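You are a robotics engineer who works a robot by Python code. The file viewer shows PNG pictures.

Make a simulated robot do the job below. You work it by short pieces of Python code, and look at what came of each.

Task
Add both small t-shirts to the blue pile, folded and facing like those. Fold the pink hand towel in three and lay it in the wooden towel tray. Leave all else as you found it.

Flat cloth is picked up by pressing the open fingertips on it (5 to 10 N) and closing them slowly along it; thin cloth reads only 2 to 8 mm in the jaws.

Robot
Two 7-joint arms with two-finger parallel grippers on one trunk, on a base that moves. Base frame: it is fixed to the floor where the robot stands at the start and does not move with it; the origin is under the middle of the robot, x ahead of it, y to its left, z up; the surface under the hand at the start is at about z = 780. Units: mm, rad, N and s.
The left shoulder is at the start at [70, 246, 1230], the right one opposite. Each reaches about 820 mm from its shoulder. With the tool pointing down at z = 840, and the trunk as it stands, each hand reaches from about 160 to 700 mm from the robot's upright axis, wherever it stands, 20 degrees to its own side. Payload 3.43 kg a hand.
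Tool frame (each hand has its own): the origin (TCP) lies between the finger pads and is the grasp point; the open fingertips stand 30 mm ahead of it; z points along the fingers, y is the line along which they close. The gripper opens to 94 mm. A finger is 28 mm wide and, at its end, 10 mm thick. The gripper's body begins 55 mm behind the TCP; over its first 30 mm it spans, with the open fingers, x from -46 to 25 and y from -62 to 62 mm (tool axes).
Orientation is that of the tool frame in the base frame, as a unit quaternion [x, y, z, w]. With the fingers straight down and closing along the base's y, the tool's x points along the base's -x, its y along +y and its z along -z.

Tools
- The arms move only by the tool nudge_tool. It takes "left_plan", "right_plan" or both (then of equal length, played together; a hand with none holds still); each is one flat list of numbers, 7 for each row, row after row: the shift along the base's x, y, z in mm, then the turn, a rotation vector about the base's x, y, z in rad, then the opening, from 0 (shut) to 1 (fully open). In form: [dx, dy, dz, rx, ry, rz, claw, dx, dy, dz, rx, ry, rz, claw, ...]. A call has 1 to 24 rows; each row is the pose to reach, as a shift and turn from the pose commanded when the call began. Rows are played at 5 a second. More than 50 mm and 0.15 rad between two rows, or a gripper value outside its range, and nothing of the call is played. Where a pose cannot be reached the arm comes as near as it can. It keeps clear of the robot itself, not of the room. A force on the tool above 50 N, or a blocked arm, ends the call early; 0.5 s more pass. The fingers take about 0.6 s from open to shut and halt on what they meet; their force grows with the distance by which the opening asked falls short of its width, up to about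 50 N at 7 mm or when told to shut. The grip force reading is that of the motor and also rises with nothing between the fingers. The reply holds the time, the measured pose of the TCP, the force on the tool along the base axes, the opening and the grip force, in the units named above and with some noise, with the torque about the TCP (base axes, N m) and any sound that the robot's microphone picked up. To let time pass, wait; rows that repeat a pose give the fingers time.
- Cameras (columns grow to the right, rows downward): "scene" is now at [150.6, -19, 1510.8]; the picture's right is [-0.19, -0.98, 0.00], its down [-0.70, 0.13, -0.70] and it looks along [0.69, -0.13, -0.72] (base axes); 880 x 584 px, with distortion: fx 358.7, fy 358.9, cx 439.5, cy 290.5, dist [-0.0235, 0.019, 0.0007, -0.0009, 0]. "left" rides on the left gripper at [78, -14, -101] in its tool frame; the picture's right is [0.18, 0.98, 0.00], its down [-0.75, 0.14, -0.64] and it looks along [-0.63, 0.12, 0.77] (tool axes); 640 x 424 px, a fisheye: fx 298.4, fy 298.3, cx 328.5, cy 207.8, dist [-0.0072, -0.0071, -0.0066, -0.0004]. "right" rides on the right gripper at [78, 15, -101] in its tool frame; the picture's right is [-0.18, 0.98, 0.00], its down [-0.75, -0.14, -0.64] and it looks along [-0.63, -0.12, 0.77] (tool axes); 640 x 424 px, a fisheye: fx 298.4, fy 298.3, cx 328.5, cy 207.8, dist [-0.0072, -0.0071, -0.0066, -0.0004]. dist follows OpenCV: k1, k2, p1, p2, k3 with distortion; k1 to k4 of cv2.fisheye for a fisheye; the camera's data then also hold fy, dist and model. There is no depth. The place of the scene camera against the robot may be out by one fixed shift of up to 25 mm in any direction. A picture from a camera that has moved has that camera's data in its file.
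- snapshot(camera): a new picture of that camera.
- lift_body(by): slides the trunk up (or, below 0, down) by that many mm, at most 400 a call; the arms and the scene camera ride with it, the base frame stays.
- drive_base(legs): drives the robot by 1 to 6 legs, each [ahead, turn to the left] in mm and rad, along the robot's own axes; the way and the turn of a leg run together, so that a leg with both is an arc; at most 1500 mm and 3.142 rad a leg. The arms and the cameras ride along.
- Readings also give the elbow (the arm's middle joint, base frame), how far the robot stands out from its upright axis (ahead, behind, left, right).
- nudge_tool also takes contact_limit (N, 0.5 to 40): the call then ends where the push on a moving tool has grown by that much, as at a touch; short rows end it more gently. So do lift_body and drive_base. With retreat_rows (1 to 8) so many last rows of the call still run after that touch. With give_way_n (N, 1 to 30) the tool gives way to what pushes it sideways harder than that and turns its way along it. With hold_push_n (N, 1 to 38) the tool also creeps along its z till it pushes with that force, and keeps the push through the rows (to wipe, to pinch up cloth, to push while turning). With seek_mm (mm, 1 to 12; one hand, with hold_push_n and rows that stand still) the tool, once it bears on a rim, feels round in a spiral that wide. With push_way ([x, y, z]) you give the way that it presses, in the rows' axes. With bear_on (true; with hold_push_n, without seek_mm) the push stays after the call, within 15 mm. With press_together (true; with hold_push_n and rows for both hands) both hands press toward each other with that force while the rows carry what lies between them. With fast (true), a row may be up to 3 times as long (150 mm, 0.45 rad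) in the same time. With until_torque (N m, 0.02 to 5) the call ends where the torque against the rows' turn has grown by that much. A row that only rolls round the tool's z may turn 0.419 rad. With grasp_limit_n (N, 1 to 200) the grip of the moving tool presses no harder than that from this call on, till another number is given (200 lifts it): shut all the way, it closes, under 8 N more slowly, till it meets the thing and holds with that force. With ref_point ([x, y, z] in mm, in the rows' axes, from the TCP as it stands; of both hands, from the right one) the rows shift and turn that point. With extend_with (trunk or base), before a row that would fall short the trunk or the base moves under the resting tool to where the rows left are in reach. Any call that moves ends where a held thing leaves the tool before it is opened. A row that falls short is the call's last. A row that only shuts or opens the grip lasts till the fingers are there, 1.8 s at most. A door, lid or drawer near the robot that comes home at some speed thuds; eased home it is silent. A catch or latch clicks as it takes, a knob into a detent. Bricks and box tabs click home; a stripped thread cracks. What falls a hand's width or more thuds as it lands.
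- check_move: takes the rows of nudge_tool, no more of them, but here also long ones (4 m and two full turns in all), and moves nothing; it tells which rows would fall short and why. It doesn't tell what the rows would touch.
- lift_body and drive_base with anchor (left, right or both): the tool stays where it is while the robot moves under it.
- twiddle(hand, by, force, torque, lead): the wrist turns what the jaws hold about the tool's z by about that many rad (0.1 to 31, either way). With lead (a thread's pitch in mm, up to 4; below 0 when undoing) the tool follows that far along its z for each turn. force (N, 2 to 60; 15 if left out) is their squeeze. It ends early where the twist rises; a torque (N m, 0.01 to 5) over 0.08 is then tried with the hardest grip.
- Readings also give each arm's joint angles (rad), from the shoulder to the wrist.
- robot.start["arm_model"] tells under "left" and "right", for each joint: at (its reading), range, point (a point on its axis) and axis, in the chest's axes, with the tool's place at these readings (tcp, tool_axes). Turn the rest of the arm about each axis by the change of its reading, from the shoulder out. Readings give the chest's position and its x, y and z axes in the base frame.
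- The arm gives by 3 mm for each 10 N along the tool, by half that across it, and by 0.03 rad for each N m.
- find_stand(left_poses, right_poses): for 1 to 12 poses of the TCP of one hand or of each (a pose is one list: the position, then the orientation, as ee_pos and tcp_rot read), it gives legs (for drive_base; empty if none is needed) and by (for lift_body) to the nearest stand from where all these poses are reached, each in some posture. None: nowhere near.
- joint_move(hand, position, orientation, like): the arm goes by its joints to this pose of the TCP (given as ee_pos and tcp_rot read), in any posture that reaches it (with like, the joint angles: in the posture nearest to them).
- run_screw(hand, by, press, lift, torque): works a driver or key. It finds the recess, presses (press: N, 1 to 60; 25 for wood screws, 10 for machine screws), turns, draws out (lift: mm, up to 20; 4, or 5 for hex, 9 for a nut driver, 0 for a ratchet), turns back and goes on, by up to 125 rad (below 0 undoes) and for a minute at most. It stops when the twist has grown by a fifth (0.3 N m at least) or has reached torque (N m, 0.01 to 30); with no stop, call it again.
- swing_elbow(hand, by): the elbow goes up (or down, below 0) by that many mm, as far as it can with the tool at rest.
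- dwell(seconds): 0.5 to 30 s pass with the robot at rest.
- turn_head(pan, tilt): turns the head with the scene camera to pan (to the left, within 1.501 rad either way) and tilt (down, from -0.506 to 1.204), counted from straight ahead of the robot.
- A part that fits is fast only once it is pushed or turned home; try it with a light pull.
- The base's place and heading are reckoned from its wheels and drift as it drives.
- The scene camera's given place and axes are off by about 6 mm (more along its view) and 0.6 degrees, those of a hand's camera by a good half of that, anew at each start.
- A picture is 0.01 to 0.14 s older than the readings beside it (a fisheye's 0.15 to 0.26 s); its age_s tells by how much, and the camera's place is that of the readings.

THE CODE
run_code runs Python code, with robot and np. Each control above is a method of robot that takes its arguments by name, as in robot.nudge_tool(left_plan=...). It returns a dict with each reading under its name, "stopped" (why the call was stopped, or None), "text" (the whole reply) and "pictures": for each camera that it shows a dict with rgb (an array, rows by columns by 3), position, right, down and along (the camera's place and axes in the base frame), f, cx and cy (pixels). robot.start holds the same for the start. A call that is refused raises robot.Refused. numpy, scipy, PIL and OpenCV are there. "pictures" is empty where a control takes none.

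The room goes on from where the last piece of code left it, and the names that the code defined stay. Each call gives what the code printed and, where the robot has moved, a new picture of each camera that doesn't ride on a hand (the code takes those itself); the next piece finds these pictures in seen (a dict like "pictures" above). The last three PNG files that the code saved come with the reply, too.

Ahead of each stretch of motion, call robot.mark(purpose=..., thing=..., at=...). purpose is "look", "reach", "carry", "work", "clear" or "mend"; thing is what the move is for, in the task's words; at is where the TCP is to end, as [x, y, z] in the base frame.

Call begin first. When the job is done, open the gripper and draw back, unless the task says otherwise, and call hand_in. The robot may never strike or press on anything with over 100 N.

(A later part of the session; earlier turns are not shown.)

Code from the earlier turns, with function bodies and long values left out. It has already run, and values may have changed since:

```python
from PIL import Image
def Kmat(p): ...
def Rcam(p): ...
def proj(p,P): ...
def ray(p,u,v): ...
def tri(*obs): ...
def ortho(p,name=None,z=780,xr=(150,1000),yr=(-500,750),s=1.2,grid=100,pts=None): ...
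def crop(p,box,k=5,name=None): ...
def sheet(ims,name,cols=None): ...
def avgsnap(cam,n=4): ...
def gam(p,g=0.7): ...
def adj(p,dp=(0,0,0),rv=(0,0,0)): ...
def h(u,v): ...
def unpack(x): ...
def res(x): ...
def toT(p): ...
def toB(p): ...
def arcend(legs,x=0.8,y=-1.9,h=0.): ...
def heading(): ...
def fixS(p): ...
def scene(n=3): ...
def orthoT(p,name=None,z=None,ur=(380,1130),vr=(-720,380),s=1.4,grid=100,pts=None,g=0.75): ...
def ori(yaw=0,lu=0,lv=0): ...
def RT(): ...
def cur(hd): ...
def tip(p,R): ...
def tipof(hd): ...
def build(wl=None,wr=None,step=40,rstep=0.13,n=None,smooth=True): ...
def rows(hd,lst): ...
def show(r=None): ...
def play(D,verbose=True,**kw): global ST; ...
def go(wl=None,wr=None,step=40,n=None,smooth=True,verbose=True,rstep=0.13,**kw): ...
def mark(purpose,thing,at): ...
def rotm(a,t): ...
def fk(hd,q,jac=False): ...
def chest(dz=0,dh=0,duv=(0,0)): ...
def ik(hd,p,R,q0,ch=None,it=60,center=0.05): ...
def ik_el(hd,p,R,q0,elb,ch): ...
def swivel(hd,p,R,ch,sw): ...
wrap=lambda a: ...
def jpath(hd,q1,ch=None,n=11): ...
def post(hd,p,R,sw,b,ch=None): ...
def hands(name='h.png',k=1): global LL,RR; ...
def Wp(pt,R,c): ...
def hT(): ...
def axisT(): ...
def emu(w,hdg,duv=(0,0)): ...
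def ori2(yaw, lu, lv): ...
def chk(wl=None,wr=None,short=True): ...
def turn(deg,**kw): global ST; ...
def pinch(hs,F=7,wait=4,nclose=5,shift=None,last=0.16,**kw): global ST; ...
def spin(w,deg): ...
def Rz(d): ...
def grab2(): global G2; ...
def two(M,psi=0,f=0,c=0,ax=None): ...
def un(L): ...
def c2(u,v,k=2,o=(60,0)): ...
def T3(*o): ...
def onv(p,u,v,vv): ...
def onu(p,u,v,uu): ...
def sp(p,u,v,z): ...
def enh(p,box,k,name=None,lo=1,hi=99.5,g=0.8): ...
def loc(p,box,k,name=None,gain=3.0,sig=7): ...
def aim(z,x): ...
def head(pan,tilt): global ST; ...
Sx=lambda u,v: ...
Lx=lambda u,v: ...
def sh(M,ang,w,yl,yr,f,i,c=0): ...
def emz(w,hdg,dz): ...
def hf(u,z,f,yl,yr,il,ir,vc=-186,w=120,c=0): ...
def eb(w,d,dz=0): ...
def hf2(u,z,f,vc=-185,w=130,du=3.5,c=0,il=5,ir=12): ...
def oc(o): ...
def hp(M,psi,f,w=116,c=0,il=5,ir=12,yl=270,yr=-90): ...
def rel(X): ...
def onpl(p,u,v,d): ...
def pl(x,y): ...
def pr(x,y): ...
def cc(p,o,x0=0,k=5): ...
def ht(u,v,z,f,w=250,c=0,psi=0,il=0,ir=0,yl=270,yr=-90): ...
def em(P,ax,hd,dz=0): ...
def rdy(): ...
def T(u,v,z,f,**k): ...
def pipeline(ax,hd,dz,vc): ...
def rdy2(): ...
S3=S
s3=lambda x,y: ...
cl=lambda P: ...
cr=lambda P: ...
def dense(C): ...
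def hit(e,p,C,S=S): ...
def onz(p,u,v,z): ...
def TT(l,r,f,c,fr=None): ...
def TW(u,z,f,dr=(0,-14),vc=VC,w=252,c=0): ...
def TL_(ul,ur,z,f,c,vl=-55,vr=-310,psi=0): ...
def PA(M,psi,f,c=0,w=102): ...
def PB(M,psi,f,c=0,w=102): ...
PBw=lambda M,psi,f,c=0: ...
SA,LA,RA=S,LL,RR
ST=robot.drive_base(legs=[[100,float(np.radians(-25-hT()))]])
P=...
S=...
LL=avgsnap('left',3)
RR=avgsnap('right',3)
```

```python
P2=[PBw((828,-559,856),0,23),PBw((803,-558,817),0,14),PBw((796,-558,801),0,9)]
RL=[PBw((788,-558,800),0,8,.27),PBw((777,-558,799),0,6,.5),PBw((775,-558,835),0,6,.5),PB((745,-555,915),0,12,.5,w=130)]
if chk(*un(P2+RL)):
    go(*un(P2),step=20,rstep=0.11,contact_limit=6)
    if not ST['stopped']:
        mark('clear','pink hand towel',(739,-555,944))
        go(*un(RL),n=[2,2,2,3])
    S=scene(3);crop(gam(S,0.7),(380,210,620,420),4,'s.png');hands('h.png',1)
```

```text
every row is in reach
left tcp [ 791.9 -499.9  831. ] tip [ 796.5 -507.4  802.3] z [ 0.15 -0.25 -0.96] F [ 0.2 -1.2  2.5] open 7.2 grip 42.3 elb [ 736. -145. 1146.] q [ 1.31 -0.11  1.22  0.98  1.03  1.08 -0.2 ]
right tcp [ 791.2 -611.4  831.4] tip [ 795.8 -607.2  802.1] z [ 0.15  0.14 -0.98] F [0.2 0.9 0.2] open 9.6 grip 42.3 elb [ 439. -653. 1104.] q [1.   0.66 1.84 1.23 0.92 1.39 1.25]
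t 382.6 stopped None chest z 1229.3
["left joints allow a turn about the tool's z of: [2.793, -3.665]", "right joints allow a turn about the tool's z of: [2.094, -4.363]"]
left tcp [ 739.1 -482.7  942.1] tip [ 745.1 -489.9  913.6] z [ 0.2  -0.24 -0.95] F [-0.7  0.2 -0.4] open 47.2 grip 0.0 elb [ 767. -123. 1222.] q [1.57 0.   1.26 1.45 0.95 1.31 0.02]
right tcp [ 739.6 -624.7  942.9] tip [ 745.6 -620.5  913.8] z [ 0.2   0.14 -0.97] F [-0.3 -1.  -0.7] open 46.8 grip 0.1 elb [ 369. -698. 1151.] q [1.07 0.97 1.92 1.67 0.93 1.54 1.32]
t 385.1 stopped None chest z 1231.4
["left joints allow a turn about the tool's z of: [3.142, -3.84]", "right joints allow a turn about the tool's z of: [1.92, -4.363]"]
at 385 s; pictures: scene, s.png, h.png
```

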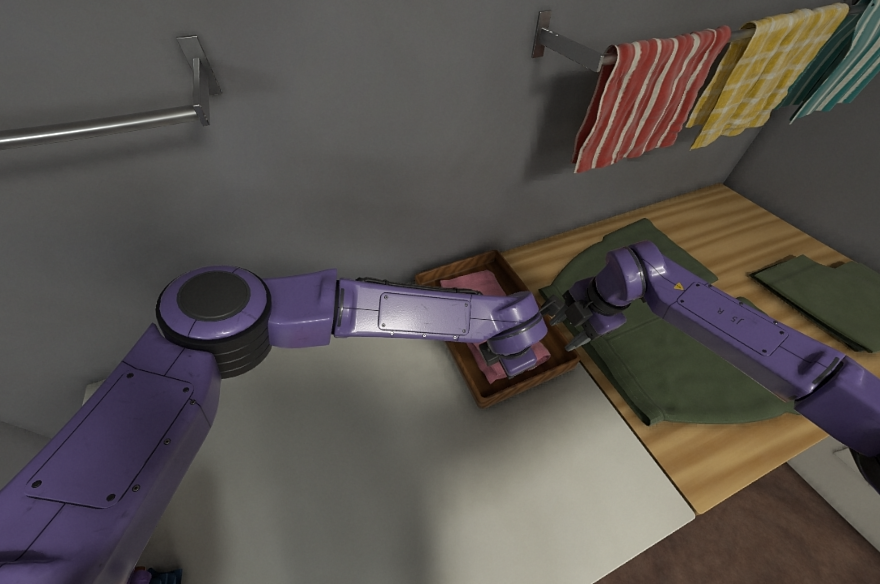

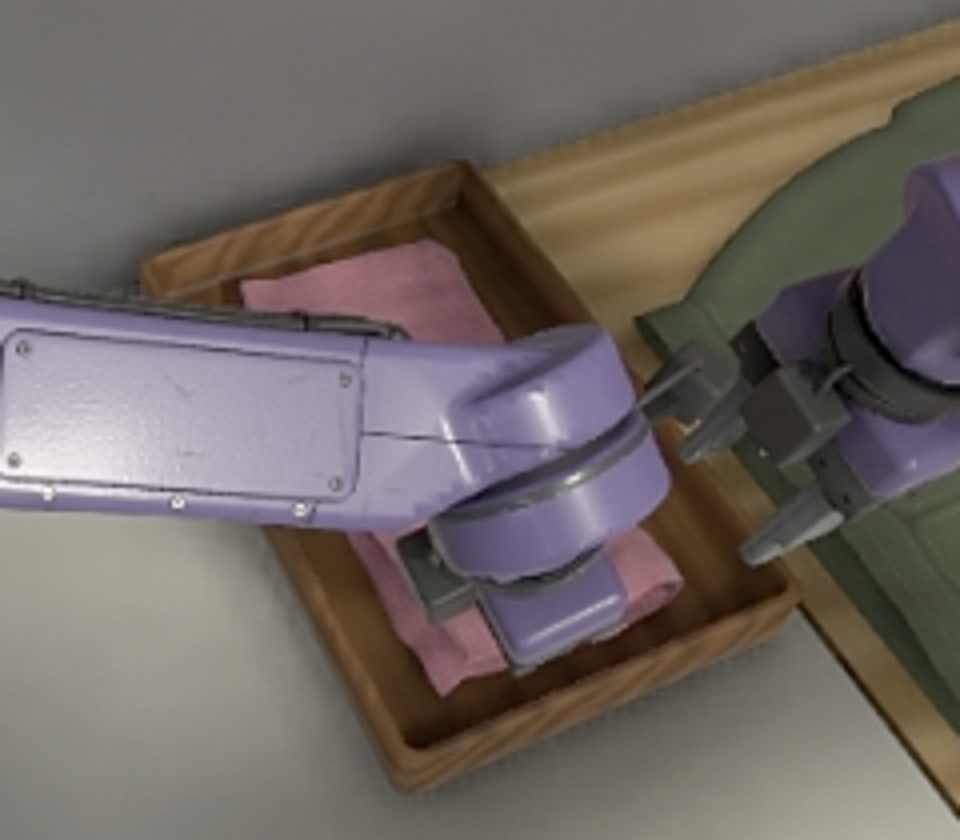

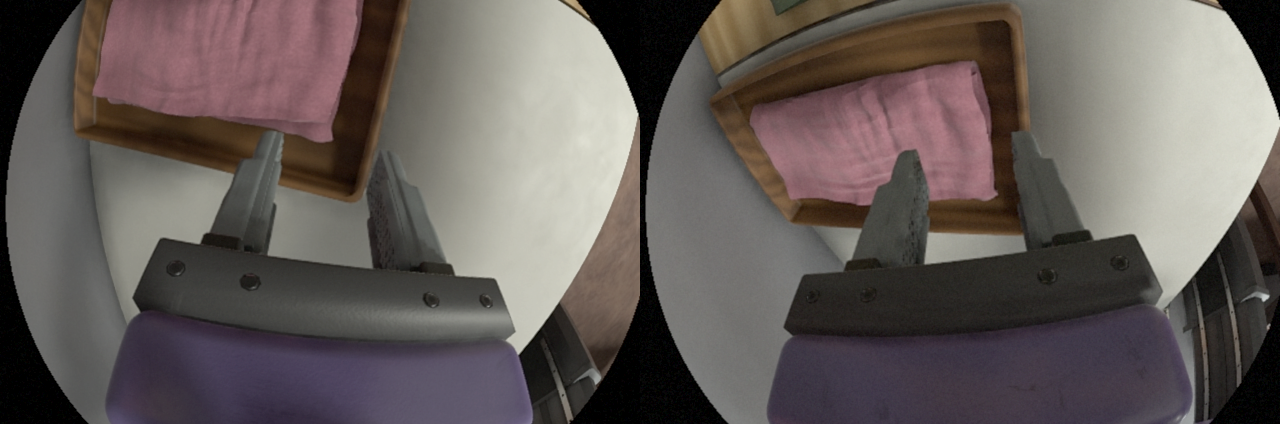

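```python
LL=avgsnap('left',4);RR=avgsnap('right',4)
sheet([orthoT(LL,None,z=800,ur=(700,1110),vr=(-700,-410),s=2.4,grid=20),orthoT(RR,None,z=800,ur=(700,1110),vr=(-700,-410),s=2.4,grid=20)],'o.png')
sheet([crop(gam(LL,0.8),(70,0,410,210),3),crop(gam(RR,0.8),(70,20,400,240),3)],'h.png')
```

```text
at 385 s; pictures: o.png
```

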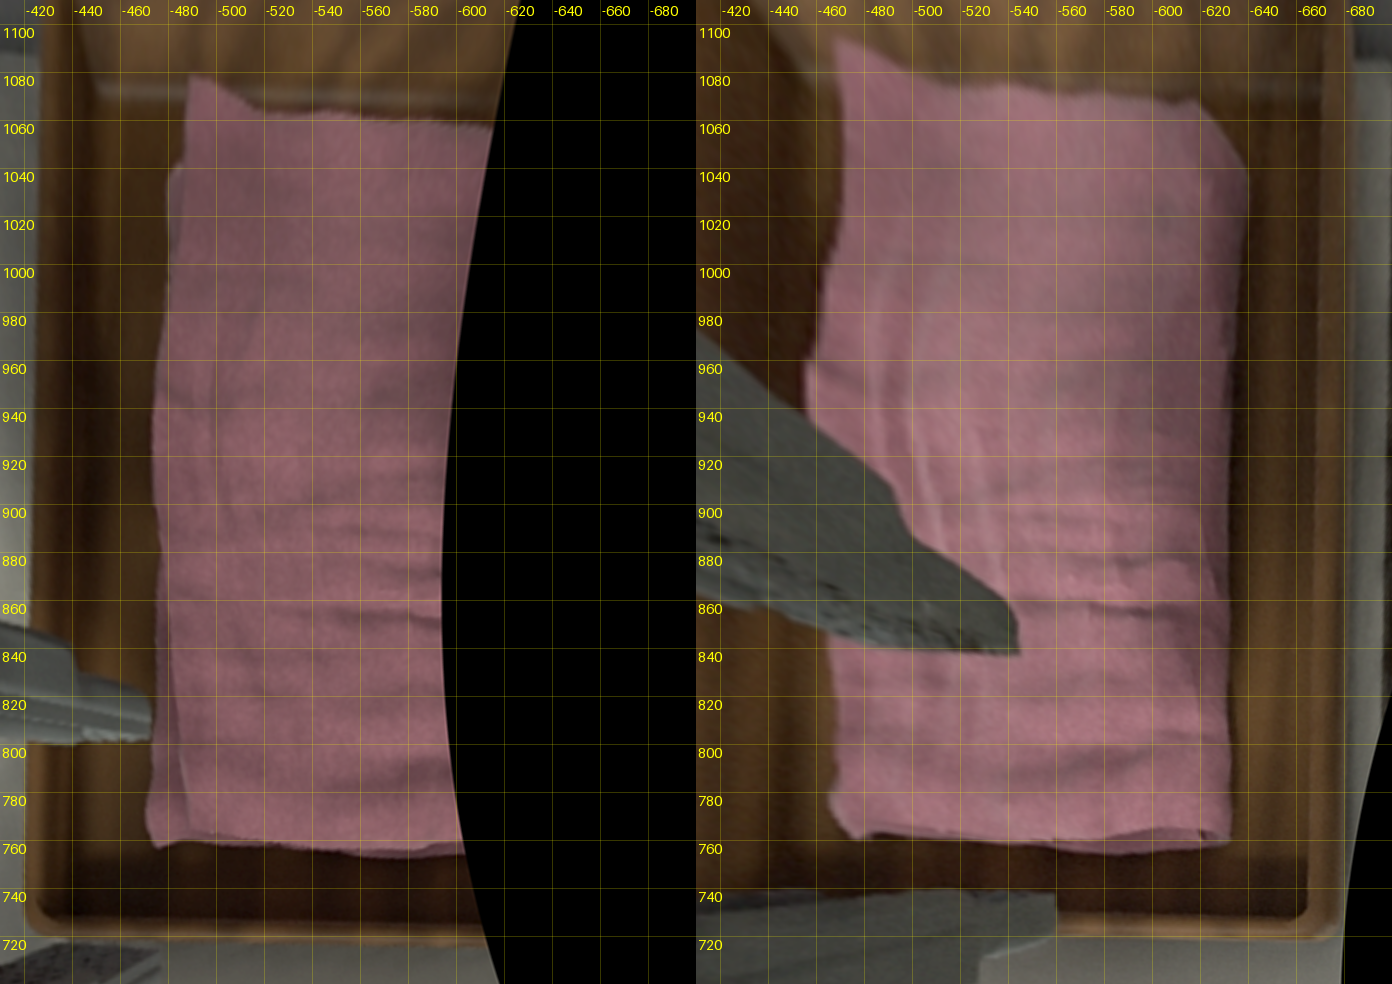

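```python
def rb(a,l,z): return axisT()+Rz(hT()).apply([a,l,0])+[0,0,z]
hd=hT()
wl=[Wp(rb(470,30,985),Rz(hd)*ori(110,10,-8),.8),Wp(rb(430,200,1010),Rz(hd)*ori(100,10,0),1)]
wr=[Wp(rb(470,-260,985),Rz(hd)*ori(-250,10,4),.8),Wp(rb(420,-270,1010),Rz(hd)*ori(-250,10,0),1)]
print([w[0].round() for w in wl+wr])
if chk(wl,wr):
    mark('clear','pink hand towel',wr[-1][0])
    go(wl,wr,step=42)
    S=scene(3);Image.fromarray(gam(S,0.75)['rgb']).save('s.png');hands('h.png',1)
```

```text
[array([ 785., -336., 1014.]), array([ 818., -168., 1040.]), array([ 662., -605., 1014.]), array([ 613., -591., 1040.])]
every row is in reach
left tcp [ 817.6 -168.5 1039.7] tip [ 822.2 -170.7 1010.1] z [ 0.15 -0.07 -0.99] F [ 0.5  0.2 -0.1] open 94.0 grip 0.0 elb [ 757.  174. 1290.] q [ 2.02  1.05  1.09  2.25  1.08  1.54 -0.68]
right tcp [ 612.2 -591.  1039.9] tip [ 617.1 -593.2 1010.4] z [ 0.16 -0.07 -0.98] F [ 0.1 -0.   0. ] open 94.0 grip 0.0 elb [ 275. -713. 1208.] q [1.23 1.35 1.92 2.3  0.8  1.85 1.57]
t 388.0 stopped None chest z 1228.8
["left joints allow a turn about the tool's z of: [2.443, -3.84]", "right joints allow a turn about the tool's z of: [1.396, -4.538]"]
at 388 s; pictures: scene, s.png, h.png
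```

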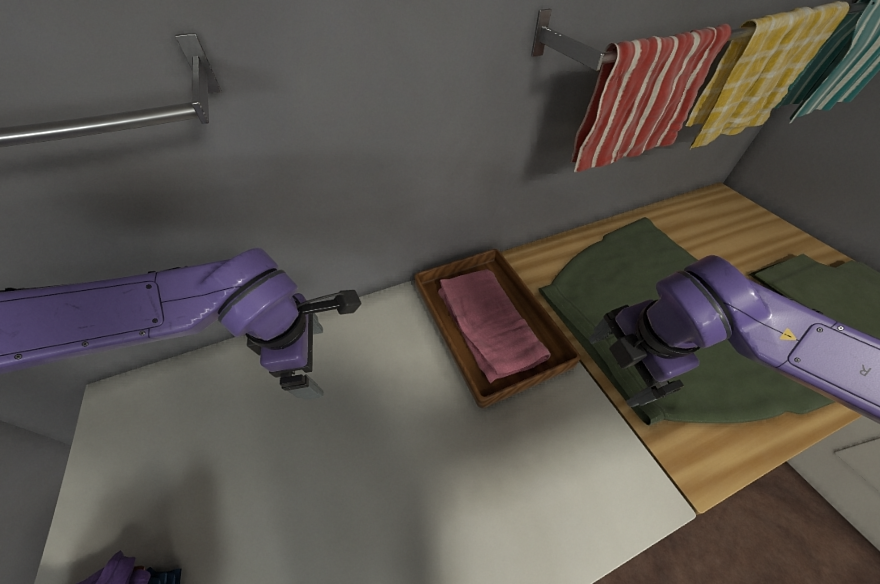

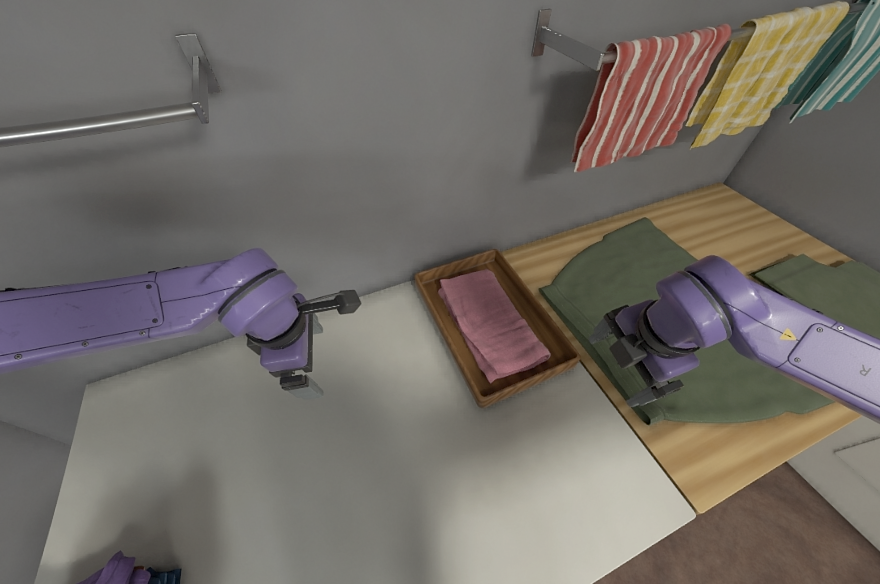

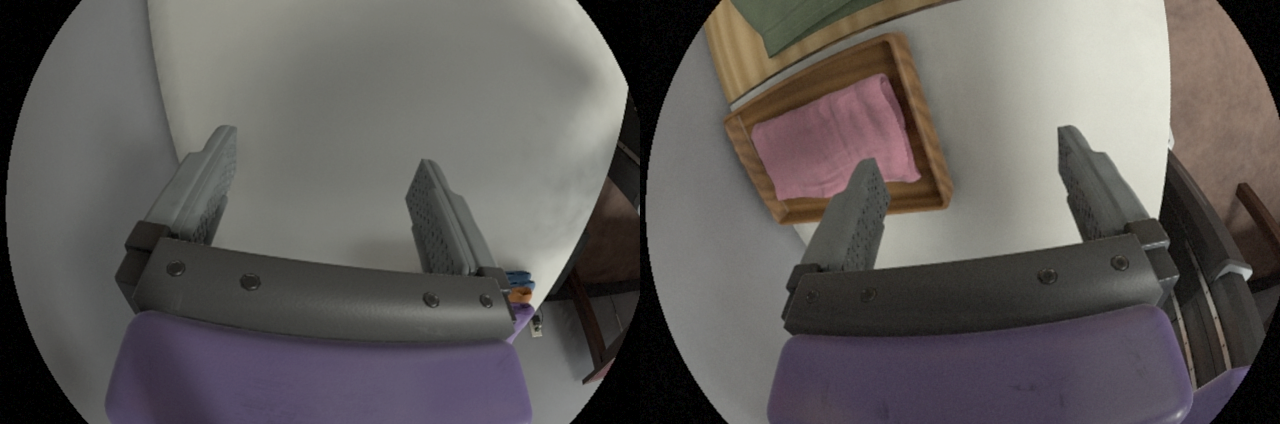

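```python
sheet([orthoT(p,None,z=855,ur=(440,780),vr=(80,400),s=1.9,grid=20) for p in (S3,SA,S)],'o.png')
sheet([crop(gam(p,0.7),(120,365,320,540),4) for p in (S3,SA)],'s.png')
```

```text
at 388 s; pictures: o.png, s.png
```

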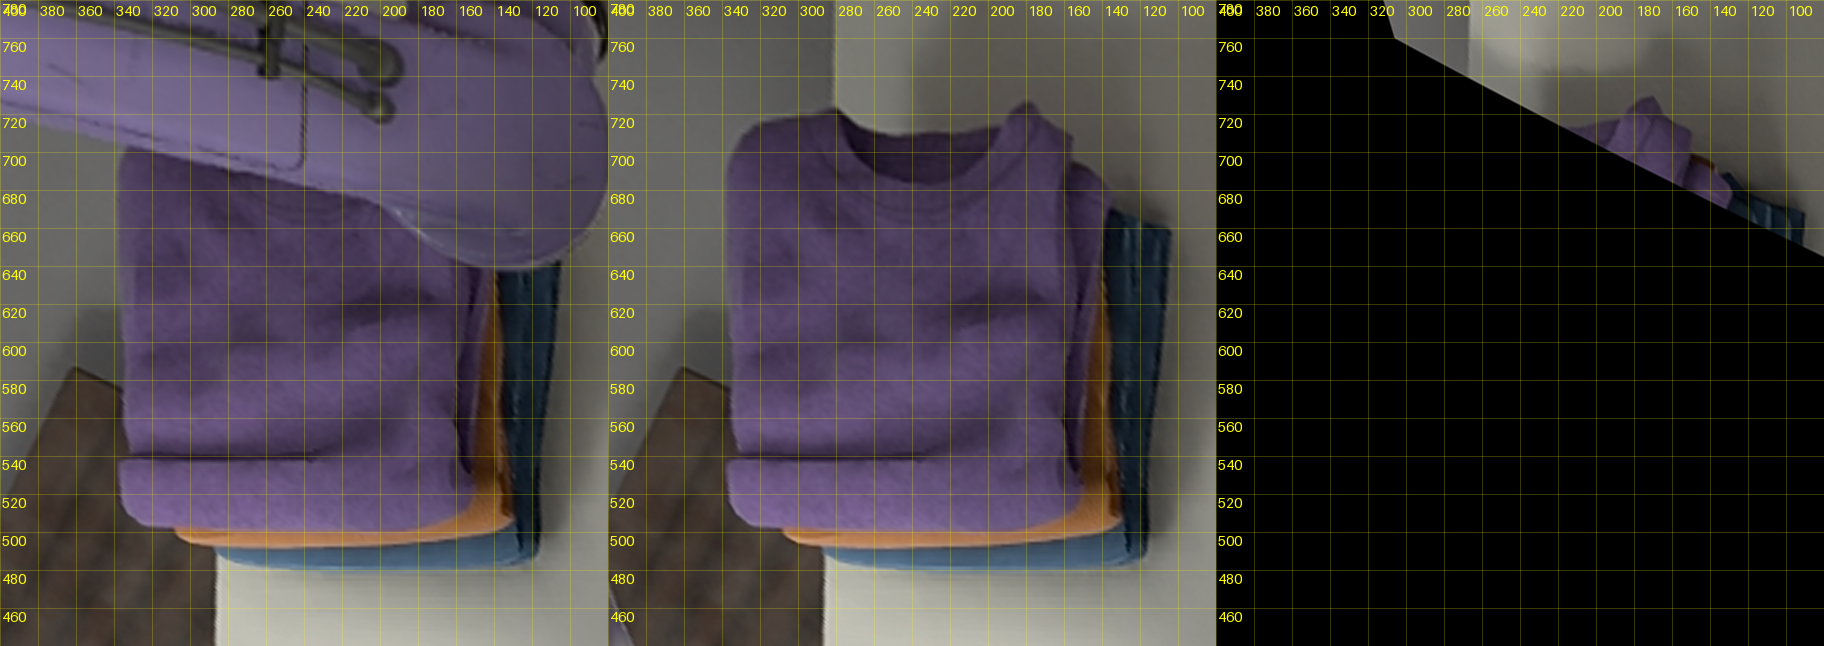

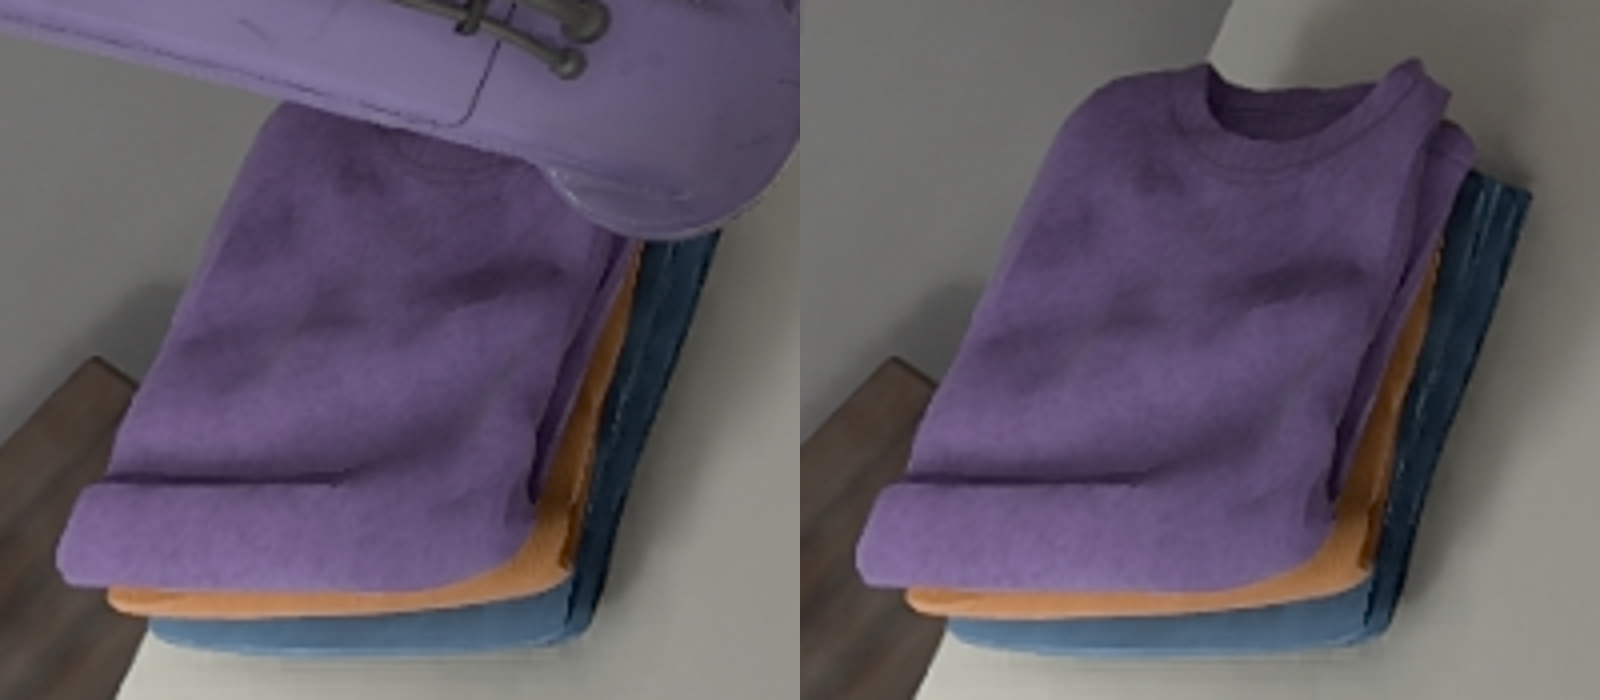

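Request:
hand_in()

```text
Handed in.
```

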